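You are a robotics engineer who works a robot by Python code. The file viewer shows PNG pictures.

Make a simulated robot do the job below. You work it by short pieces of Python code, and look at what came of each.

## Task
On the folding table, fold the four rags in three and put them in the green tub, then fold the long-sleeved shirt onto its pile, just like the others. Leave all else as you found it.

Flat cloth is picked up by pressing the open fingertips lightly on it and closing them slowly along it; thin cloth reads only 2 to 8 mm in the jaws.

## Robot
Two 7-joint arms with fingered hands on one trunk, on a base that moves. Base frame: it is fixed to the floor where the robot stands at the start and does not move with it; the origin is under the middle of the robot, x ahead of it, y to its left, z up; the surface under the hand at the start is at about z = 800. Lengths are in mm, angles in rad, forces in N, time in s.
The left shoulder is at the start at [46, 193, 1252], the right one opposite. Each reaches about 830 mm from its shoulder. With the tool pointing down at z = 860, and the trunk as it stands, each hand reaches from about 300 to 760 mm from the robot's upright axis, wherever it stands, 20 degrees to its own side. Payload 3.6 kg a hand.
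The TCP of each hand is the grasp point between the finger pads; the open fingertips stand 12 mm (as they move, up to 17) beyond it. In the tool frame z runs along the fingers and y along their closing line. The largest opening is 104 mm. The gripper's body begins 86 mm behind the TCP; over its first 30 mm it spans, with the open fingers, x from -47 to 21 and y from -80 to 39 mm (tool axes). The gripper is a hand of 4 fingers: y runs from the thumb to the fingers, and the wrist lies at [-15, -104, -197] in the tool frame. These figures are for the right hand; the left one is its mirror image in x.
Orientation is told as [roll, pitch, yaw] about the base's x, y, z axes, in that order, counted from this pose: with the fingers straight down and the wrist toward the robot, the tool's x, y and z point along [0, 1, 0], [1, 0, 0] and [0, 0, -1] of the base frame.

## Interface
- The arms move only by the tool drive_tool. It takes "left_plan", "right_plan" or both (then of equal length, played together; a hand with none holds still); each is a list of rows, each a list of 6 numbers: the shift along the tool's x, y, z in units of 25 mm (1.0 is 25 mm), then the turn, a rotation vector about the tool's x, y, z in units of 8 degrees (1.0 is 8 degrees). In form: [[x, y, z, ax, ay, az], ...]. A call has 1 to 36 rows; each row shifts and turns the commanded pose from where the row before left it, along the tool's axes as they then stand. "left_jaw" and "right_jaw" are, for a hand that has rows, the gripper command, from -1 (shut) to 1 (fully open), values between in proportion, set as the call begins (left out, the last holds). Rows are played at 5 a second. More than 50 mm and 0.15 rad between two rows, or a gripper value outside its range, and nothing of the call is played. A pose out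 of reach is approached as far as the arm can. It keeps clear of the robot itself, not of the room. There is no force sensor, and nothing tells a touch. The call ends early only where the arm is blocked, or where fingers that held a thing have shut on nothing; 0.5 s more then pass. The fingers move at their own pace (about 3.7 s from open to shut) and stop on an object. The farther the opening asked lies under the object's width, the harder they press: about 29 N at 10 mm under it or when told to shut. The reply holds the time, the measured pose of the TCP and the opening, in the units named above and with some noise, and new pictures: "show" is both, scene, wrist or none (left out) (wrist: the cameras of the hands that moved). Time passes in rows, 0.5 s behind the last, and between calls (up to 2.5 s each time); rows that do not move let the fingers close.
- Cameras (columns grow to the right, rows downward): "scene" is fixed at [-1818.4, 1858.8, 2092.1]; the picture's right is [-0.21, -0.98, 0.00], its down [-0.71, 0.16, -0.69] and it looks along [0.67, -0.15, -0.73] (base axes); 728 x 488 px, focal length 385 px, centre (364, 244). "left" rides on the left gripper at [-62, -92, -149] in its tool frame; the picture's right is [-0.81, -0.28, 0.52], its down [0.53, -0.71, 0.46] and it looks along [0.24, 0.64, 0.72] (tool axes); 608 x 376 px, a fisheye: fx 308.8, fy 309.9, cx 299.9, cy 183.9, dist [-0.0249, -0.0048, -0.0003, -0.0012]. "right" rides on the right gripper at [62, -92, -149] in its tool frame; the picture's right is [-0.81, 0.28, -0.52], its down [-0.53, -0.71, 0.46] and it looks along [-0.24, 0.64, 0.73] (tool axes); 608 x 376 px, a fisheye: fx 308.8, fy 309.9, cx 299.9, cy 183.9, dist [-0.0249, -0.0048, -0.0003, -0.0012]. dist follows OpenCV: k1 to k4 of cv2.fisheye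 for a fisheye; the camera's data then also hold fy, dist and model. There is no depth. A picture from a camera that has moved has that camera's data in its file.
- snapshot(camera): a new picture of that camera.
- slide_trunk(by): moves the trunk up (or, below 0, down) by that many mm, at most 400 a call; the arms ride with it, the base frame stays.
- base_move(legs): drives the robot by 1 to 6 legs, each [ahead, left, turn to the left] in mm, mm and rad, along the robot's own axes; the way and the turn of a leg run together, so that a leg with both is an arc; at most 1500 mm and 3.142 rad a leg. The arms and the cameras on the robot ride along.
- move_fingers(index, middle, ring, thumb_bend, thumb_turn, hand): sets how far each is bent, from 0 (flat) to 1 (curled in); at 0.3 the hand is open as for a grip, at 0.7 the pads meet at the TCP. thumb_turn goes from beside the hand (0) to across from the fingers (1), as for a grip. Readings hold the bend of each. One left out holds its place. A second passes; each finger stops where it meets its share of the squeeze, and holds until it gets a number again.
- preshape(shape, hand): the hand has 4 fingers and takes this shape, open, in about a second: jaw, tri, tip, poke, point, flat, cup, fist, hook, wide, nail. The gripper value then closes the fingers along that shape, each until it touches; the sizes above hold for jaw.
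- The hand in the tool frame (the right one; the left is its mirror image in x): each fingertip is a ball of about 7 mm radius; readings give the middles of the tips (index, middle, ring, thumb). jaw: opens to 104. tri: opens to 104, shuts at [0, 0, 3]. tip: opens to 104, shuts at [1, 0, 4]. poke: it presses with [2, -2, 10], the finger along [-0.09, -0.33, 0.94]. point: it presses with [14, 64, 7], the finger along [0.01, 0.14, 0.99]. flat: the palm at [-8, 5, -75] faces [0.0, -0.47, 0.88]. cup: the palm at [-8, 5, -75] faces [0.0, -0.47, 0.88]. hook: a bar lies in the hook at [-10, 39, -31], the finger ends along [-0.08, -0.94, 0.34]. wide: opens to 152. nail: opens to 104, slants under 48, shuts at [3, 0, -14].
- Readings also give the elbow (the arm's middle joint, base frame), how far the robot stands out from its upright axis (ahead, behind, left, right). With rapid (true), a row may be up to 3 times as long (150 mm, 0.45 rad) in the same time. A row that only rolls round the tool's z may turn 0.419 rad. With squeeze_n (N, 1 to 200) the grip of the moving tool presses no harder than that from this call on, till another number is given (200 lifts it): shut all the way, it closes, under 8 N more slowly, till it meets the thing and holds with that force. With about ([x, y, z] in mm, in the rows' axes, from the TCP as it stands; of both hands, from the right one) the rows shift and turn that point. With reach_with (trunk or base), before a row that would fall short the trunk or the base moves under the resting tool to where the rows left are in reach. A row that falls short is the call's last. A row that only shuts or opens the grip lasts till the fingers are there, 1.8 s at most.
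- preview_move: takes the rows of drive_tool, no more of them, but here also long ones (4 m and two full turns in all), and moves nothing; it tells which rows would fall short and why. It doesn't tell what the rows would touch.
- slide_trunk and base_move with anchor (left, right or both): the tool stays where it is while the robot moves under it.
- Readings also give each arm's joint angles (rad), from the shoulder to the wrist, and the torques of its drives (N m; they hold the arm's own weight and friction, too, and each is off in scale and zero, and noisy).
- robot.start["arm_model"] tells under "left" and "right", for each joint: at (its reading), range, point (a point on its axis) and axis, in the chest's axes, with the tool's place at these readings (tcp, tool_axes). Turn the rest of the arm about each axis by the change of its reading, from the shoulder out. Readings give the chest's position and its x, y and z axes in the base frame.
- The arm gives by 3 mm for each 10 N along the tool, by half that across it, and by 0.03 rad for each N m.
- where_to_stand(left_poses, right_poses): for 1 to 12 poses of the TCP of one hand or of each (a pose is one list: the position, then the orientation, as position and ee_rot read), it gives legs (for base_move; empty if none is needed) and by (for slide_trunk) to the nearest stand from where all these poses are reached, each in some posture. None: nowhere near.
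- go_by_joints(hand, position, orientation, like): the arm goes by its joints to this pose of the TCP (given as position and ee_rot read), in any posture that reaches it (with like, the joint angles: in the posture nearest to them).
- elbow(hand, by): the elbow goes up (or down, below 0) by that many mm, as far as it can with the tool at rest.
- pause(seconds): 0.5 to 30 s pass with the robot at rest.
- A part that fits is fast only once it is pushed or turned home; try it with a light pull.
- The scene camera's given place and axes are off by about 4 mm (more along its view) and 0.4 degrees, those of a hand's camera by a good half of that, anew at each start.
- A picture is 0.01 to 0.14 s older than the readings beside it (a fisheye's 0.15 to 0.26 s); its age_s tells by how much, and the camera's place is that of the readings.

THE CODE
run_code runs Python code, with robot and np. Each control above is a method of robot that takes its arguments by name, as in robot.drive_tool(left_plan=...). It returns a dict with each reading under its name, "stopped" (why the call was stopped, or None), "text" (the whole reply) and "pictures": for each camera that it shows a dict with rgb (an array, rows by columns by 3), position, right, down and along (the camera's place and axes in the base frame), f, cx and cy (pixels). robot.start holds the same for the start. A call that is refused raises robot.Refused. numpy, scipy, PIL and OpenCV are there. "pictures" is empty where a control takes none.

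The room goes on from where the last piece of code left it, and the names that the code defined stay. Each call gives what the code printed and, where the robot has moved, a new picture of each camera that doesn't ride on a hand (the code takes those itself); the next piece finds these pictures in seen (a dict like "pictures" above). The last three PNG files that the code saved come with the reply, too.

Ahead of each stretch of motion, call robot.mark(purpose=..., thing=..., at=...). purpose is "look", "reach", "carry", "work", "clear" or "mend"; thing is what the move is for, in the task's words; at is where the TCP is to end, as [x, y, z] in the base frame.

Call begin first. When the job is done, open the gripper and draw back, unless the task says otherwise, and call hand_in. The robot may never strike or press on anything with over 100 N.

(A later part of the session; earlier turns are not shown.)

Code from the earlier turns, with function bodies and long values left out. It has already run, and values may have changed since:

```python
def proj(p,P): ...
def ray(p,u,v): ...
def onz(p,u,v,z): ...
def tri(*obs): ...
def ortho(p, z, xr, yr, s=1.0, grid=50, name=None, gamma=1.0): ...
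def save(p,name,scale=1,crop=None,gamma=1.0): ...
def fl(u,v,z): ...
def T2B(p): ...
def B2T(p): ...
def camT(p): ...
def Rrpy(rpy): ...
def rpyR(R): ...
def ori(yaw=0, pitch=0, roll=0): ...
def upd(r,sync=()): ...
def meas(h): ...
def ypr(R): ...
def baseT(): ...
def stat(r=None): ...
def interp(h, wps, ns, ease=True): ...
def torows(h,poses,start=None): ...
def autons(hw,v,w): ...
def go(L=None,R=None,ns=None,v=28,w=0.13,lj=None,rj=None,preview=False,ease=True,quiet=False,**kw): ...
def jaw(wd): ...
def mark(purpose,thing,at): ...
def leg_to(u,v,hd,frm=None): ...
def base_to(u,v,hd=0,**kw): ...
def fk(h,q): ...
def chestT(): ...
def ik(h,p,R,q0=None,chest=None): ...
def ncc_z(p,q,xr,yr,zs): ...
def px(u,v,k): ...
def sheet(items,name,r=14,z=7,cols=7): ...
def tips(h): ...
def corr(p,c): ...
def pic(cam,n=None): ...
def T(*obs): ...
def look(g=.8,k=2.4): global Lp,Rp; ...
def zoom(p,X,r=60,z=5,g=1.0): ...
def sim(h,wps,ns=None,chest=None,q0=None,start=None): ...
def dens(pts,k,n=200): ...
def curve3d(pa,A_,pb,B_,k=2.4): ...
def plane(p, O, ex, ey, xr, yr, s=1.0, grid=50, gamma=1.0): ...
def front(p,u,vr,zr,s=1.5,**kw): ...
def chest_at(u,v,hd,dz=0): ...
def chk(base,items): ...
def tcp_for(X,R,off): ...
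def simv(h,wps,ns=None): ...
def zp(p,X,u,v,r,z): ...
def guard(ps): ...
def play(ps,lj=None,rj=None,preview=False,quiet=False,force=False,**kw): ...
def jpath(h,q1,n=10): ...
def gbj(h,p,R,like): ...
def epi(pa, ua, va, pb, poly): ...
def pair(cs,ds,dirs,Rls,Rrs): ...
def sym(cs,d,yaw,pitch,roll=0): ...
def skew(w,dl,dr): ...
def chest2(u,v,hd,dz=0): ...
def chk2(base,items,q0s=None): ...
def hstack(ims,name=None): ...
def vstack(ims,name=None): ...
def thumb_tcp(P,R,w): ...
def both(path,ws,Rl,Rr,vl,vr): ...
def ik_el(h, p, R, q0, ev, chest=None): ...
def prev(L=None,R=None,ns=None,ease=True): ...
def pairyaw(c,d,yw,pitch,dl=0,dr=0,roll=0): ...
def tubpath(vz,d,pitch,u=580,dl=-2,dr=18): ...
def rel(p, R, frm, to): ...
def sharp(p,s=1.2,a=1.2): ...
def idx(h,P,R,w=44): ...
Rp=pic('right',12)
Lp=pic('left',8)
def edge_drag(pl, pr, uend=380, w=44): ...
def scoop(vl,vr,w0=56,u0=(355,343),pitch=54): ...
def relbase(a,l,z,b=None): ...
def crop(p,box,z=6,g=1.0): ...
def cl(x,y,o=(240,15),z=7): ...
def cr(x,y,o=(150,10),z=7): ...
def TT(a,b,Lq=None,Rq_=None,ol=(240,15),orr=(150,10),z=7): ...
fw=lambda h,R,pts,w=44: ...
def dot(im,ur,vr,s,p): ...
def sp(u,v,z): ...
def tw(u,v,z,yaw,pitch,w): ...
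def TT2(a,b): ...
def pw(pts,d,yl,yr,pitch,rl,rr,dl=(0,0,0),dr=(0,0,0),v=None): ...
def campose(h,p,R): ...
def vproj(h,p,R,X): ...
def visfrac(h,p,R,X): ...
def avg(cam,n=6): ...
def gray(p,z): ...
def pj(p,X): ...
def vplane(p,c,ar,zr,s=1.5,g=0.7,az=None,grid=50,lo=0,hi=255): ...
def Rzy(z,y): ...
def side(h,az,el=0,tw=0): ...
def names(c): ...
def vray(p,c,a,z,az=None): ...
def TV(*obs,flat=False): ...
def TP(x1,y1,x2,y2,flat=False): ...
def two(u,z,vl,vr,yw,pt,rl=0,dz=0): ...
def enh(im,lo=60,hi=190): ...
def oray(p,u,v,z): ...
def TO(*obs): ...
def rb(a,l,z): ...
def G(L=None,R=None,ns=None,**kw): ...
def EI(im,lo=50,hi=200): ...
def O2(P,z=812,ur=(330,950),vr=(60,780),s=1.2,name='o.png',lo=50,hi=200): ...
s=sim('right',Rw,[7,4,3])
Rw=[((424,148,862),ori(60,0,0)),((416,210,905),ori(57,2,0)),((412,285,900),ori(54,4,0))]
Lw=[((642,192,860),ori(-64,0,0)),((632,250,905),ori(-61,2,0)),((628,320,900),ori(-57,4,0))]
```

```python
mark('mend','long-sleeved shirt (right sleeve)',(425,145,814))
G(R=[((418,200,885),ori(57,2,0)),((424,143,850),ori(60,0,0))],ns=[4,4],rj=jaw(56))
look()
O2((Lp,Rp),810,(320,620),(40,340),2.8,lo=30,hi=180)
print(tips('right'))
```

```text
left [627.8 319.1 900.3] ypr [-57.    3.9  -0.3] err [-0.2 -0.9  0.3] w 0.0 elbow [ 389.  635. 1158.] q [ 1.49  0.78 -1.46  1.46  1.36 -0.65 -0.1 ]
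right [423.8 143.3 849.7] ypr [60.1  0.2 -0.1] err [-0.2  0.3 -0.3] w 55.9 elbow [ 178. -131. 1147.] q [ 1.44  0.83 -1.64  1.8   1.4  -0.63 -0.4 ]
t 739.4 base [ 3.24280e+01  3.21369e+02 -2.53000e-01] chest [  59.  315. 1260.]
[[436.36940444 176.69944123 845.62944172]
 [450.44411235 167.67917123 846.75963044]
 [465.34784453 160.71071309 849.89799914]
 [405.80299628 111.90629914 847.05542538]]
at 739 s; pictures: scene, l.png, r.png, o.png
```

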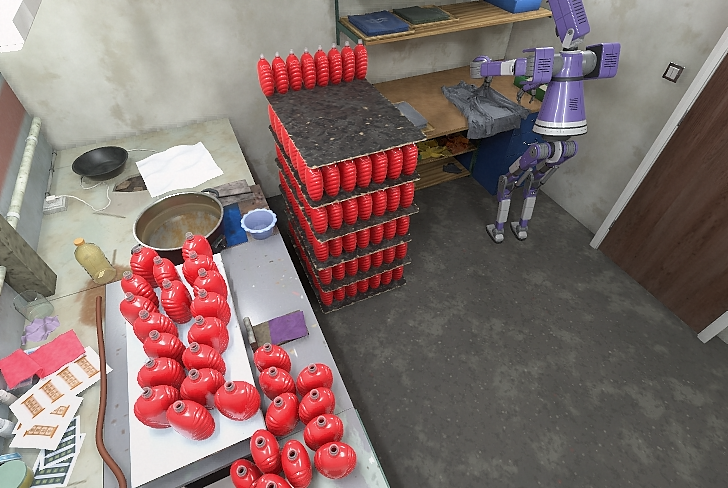

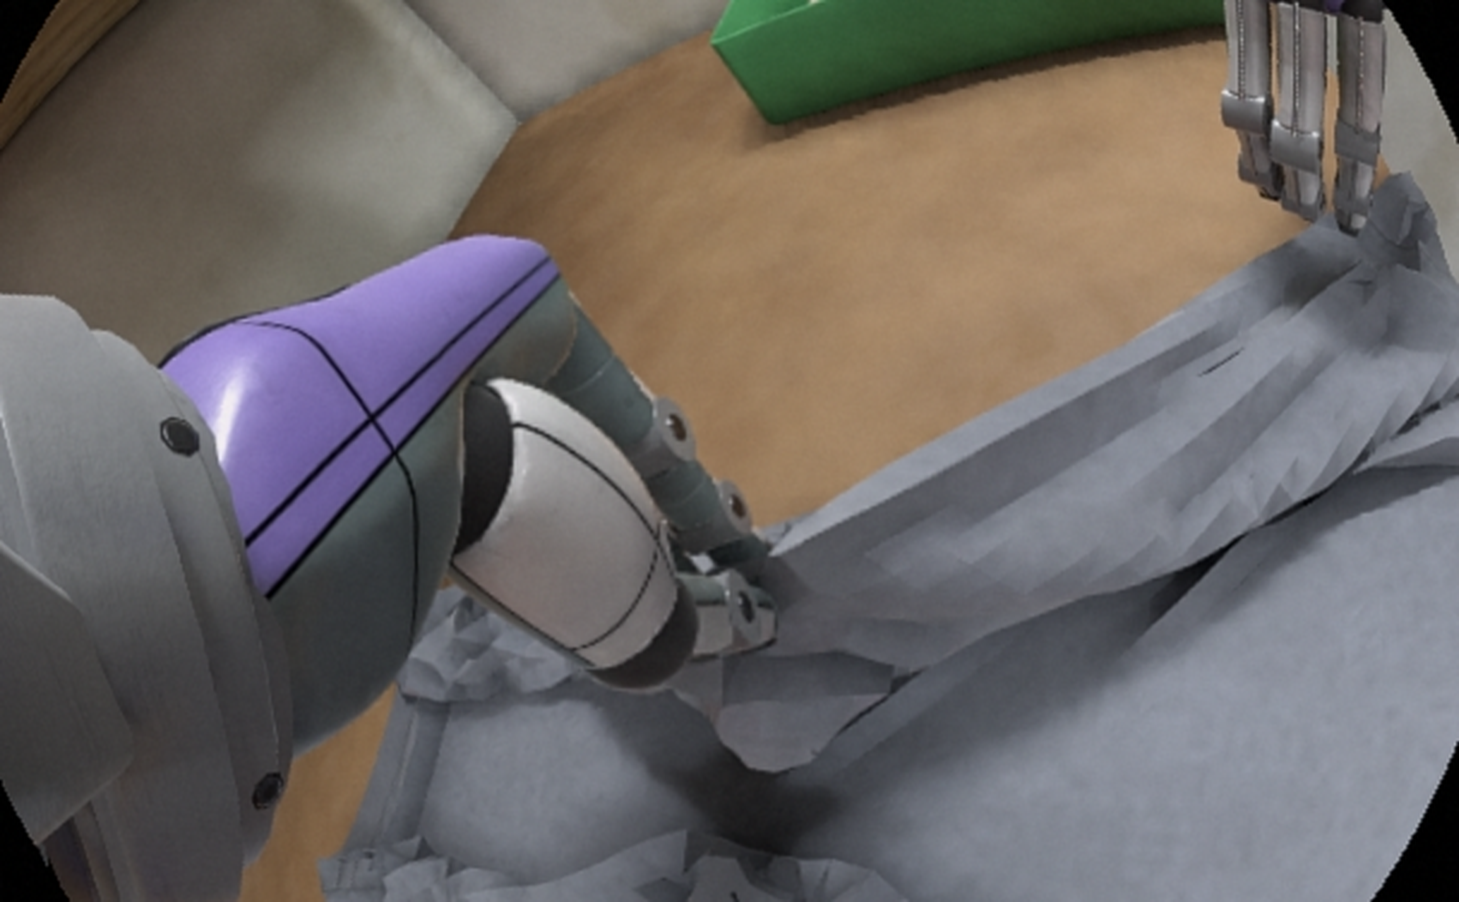

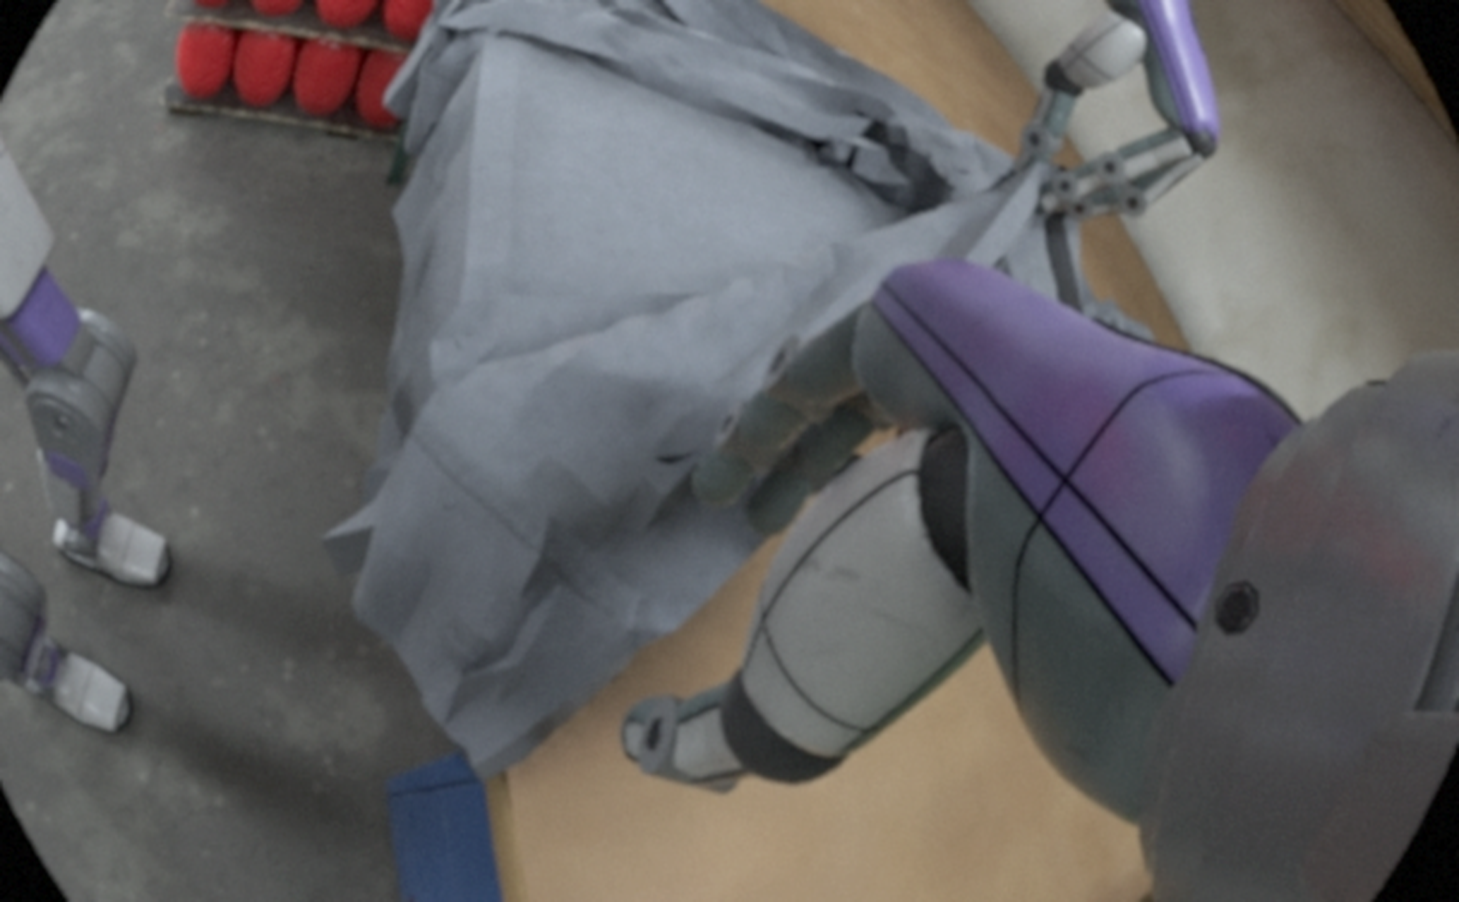

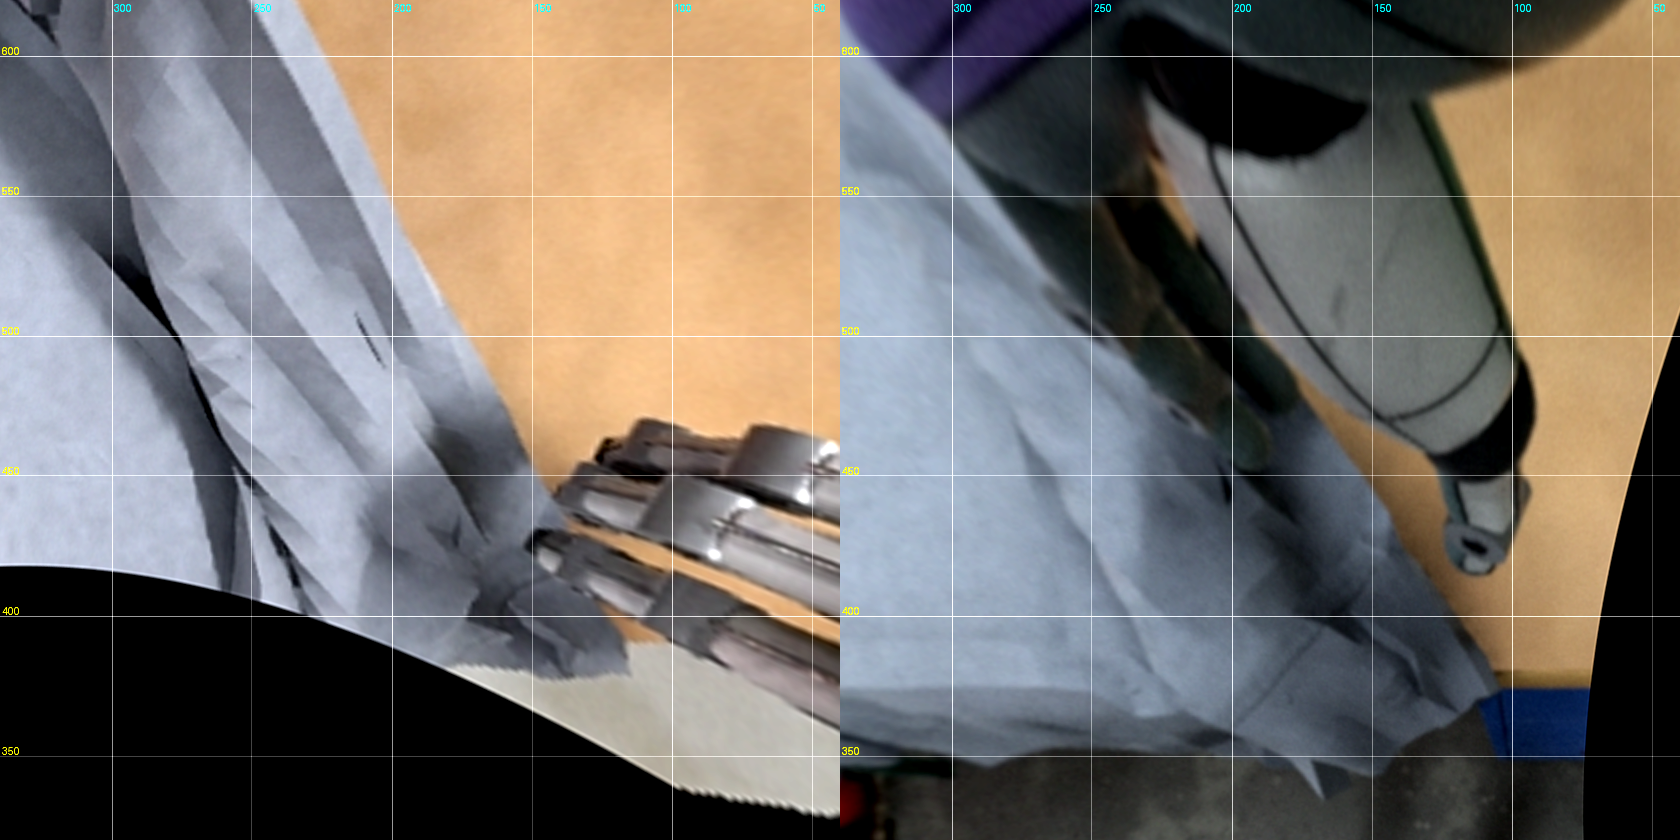

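```python
Rr=ori(72,0,0)
G(R=[((430,158,835),ori(68,0,0)),((431,159,816),Rr)],ns=[2,2],quiet=True)
G(R=[((431,159,812.3),Rr)]*2,ns=[3,7],rj=-1,squeeze_n=20,ease=False)
G(R=[((426,175,855),ori(68,0,0))],ns=[4])
look()
```

```text
left [627.5 319.1 900.2] ypr [-57.    3.9  -0.3] err [-0.5 -0.9  0.2] w 0.0 elbow [ 389.  635. 1158.] q [ 1.49  0.78 -1.46  1.46  1.36 -0.65 -0.09]
right [431.6 160.2 814.8] ypr [71.9  0.4  0.1] err [0.6 1.2 2.5] w 6.5 elbow [ 202. -106. 1126.] q [ 1.4   0.7  -1.64  1.61  1.64 -0.67 -0.81]
t 743.2 base [ 3.24090e+01  3.21271e+02 -2.53000e-01] chest [  58.  315. 1259.]
left [627.8 319.2 900.4] ypr [-57.    3.9  -0.3] err [-0.2 -0.8  0.4] w 0.0 elbow [ 389.  636. 1158.] q [ 1.49  0.78 -1.46  1.46  1.36 -0.65 -0.09]
right [426.2 174.2 855.3] ypr [68.1 -0.  -0.2] err [ 0.2 -0.8  0.3] w 1.9 elbow [ 201. -116. 1146.] q [ 1.47  0.74 -1.65  1.77  1.48 -0.69 -0.52]
t 744.5 base [ 3.24280e+01  3.21369e+02 -2.53000e-01] chest [  59.  315. 1259.]
at 744 s; pictures: scene, l.png, r.png
```

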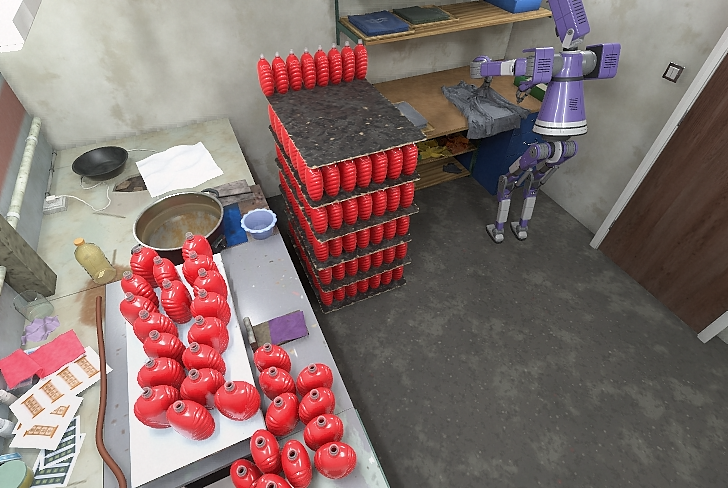

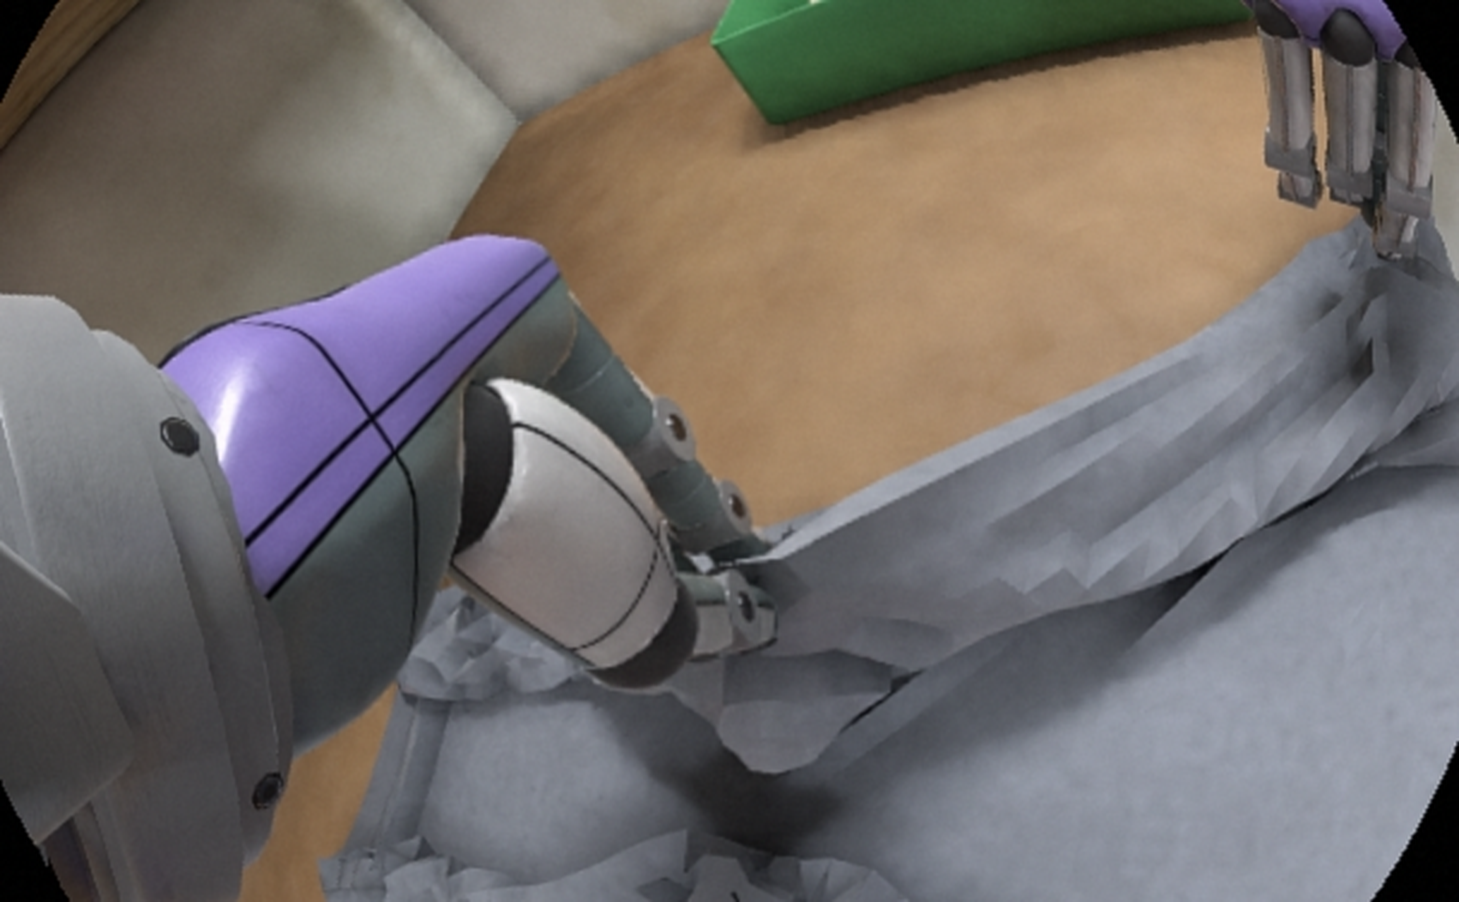

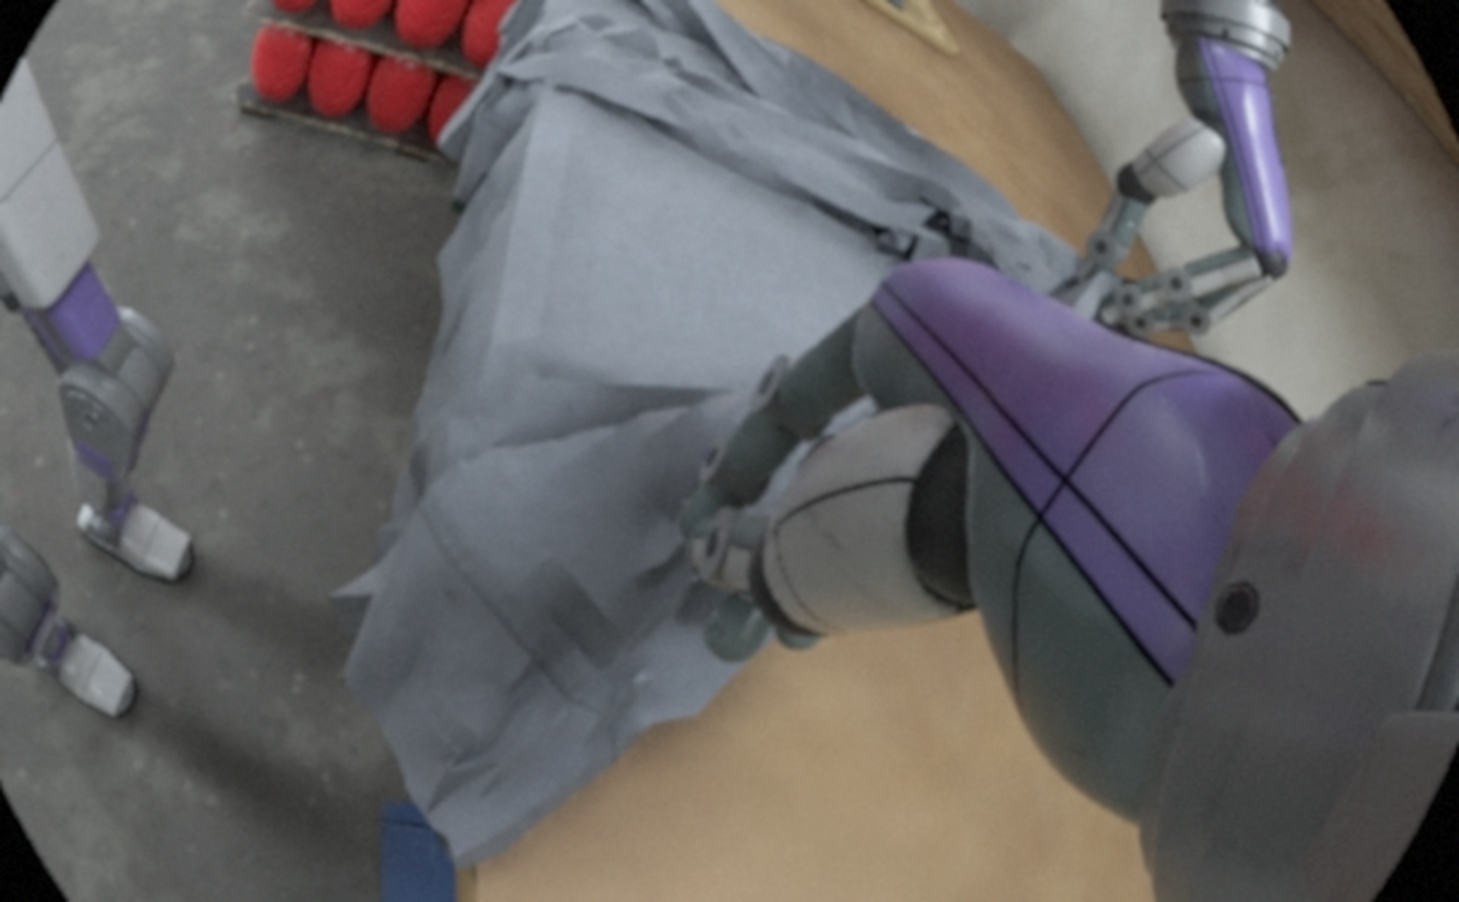

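```python
Rr=ori(70,8,0)
G(R=[((445,178,872),ori(69,4,0)),((466,186,868),Rr)],ns=[3,4],rj=jaw(58))
look()
O2((Lp,Rp),820,(320,620),(40,340),2.8,lo=30,hi=180)
print(tips('right'))
```

```text
left [627.8 319.1 900.5] ypr [-57.    3.9  -0.3] err [-0.2 -0.9  0.5] w 0.0 elbow [ 389.  636. 1158.] q [ 1.49  0.78 -1.46  1.46  1.36 -0.65 -0.09]
right [466.7 185.7 867.9] ypr [69.9  7.9  0. ] err [ 0.7 -0.3 -0.1] w 57.8 elbow [ 211. -103. 1134.] q [ 1.43  0.69 -1.55  1.61  1.76 -0.67 -0.84]
t 746.3 base [ 3.24280e+01  3.21369e+02 -2.53000e-01] chest [  59.  315. 1259.]
[[473.80466236 222.08940248 868.43629634]
 [489.31142638 215.28702555 868.79398049]
 [506.28994699 210.17861888 873.68315415]
 [454.23769289 151.4488411  860.20739647]]
at 746 s; pictures: scene, l.png, r.png, o.png
```

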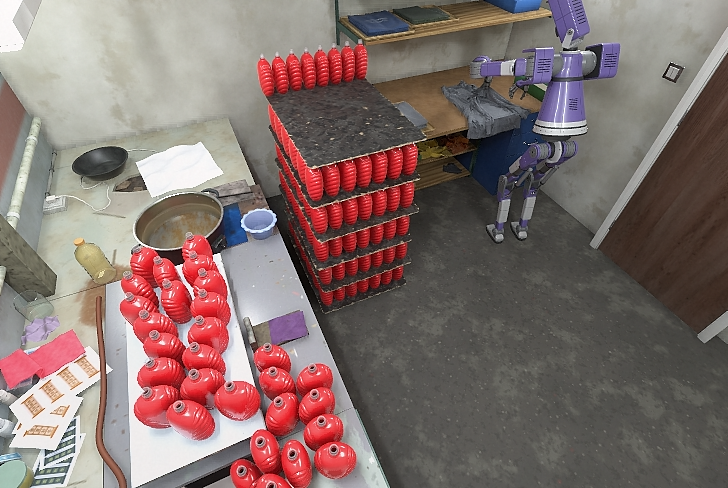

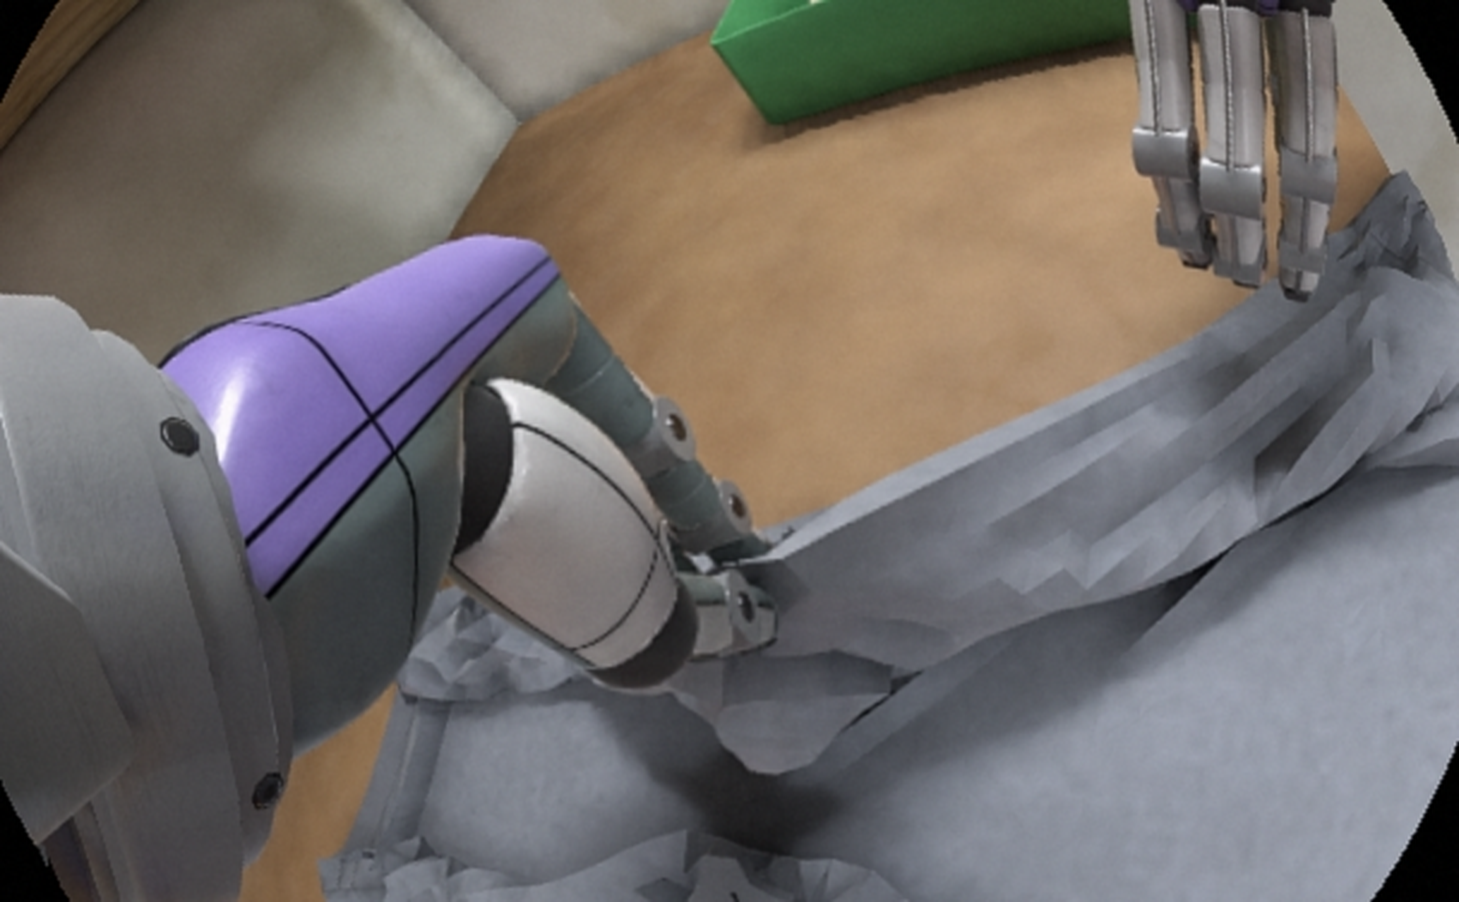

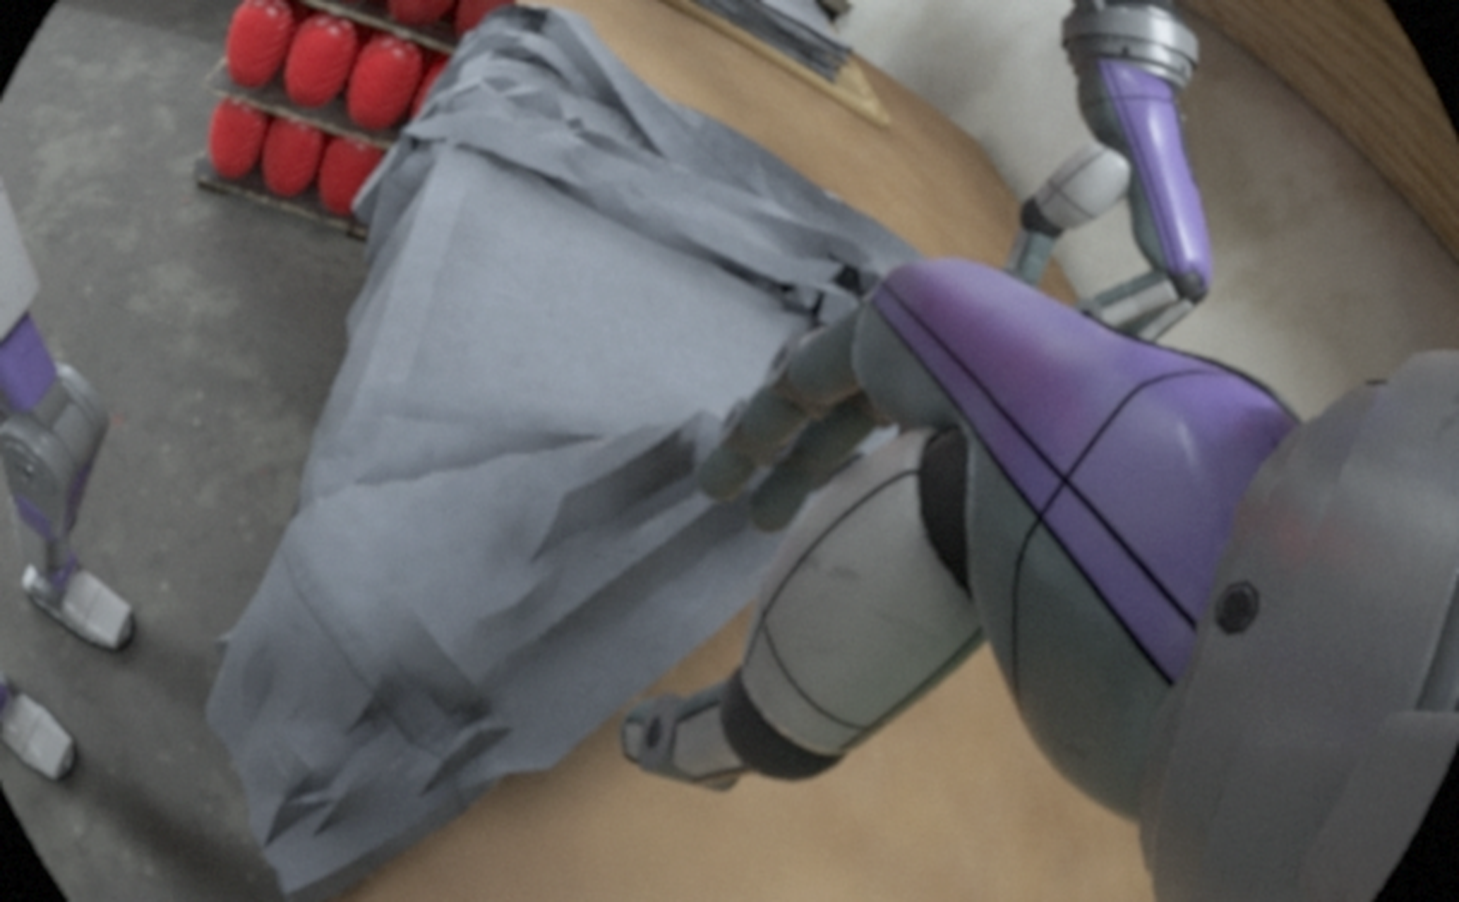

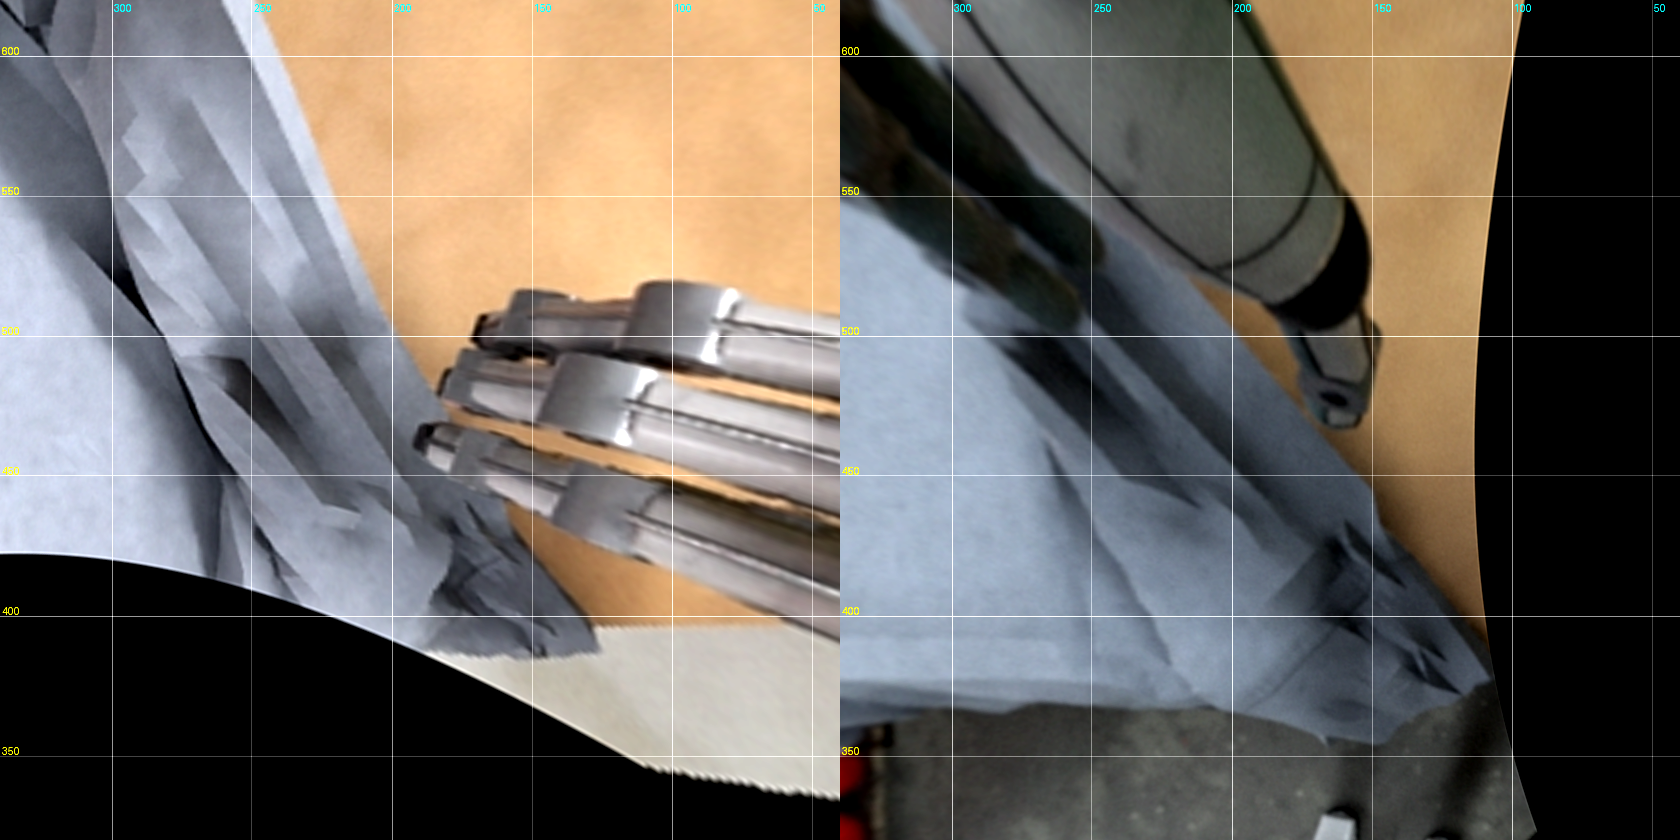

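```python
G(R=[((477,183,835),Rr),((478,183,816),Rr)],ns=[2,2],quiet=True)
G(R=[((479,186,815),Rr),((480,189,813.8),Rr),((480,189,813.5),Rr)],ns=[3,3,4],rj=-1,squeeze_n=20,ease=False)
look()
print(tips('right'))
```

```text
left [627.7 319.1 900.5] ypr [-57.    3.9  -0.3] err [-0.3 -0.9  0.5] w 0.0 elbow [ 389.  636. 1158.] q [ 1.49  0.78 -1.46  1.46  1.36 -0.65 -0.09]
right [480.5 188.5 814.5] ypr [69.9  7.9  0. ] err [ 0.5 -0.5  1. ] w 0.0 elbow [ 218.  -76. 1101.] q [ 1.32  0.58 -1.51  1.4   1.81 -0.67 -1.01]
t 750.1 base [ 3.24280e+01  3.21369e+02 -2.53000e-01] chest [  59.  315. 1259.]
[[475.58249367 191.97185804 811.8916942 ]
 [490.75521645 185.42061789 810.65083314]
 [507.00984652 179.78898304 814.32665823]
 [477.18106851 178.58953206 809.0110849 ]]
at 750 s; pictures: scene, l.png, r.png
```

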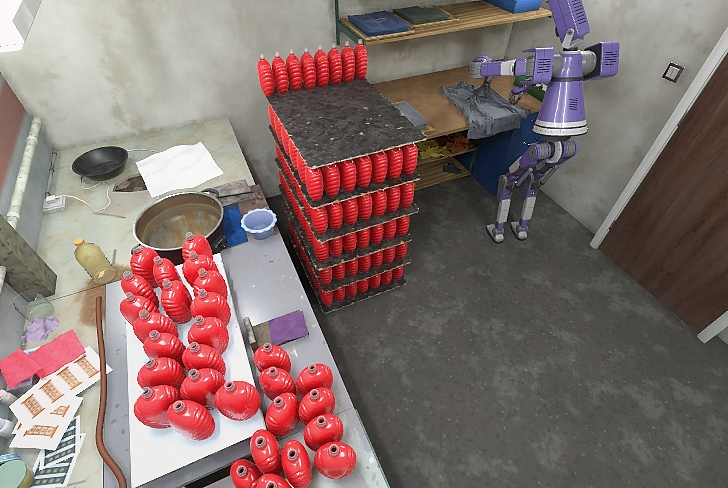

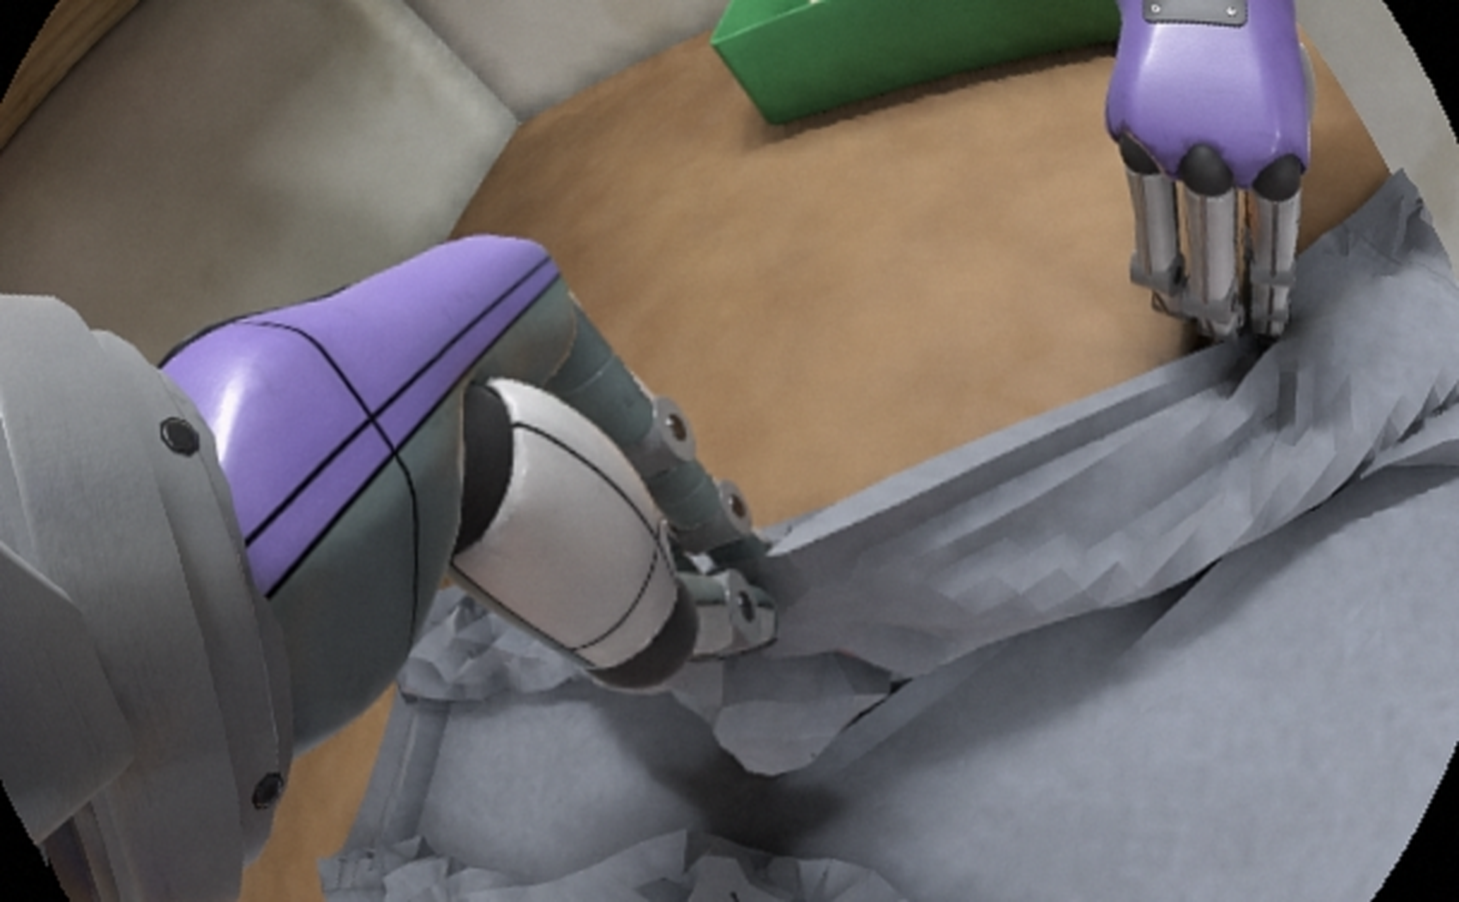

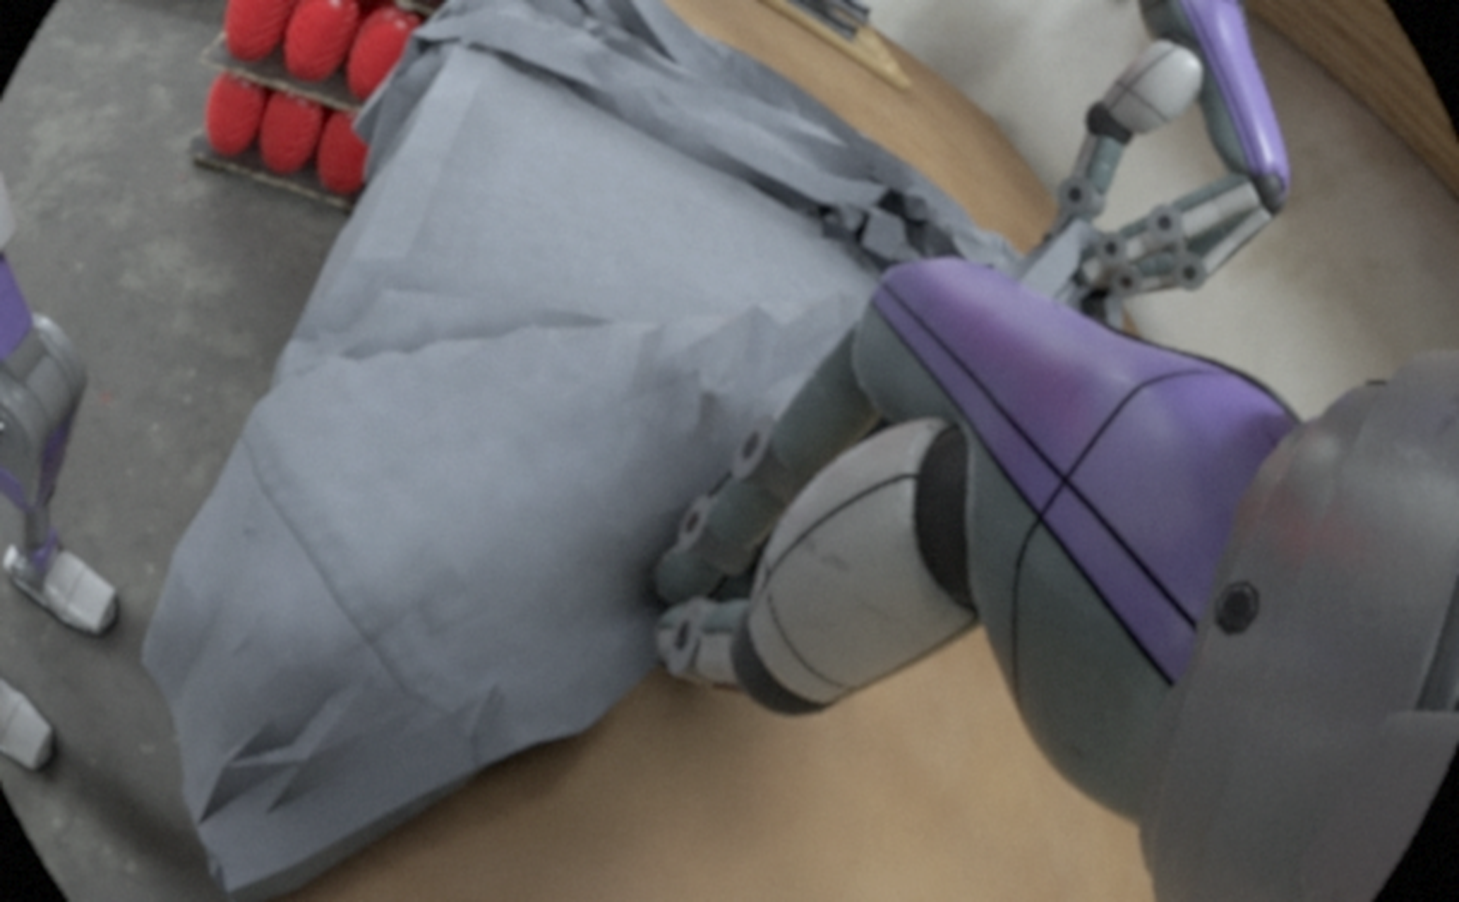

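```python
G(R=[((476,196,840),ori(69,7,0))],ns=[3])
look()
```

```text
left [627.8 319.1 900.3] ypr [-57.    3.9  -0.3] err [-0.2 -0.9  0.3] w 0.0 elbow [ 389.  636. 1158.] q [ 1.49  0.78 -1.46  1.46  1.36 -0.65 -0.09]
right [476.7 195.4 840.1] ypr [68.8  7.   0. ] err [ 0.7 -0.6  0.1] w 0.0 elbow [ 222.  -86. 1121.] q [ 1.4   0.61 -1.57  1.51  1.74 -0.64 -0.84]
t 751.2 base [ 3.24280e+01  3.21369e+02 -2.53000e-01] chest [  59.  315. 1259.]
at 751 s; pictures: scene, l.png, r.png
```

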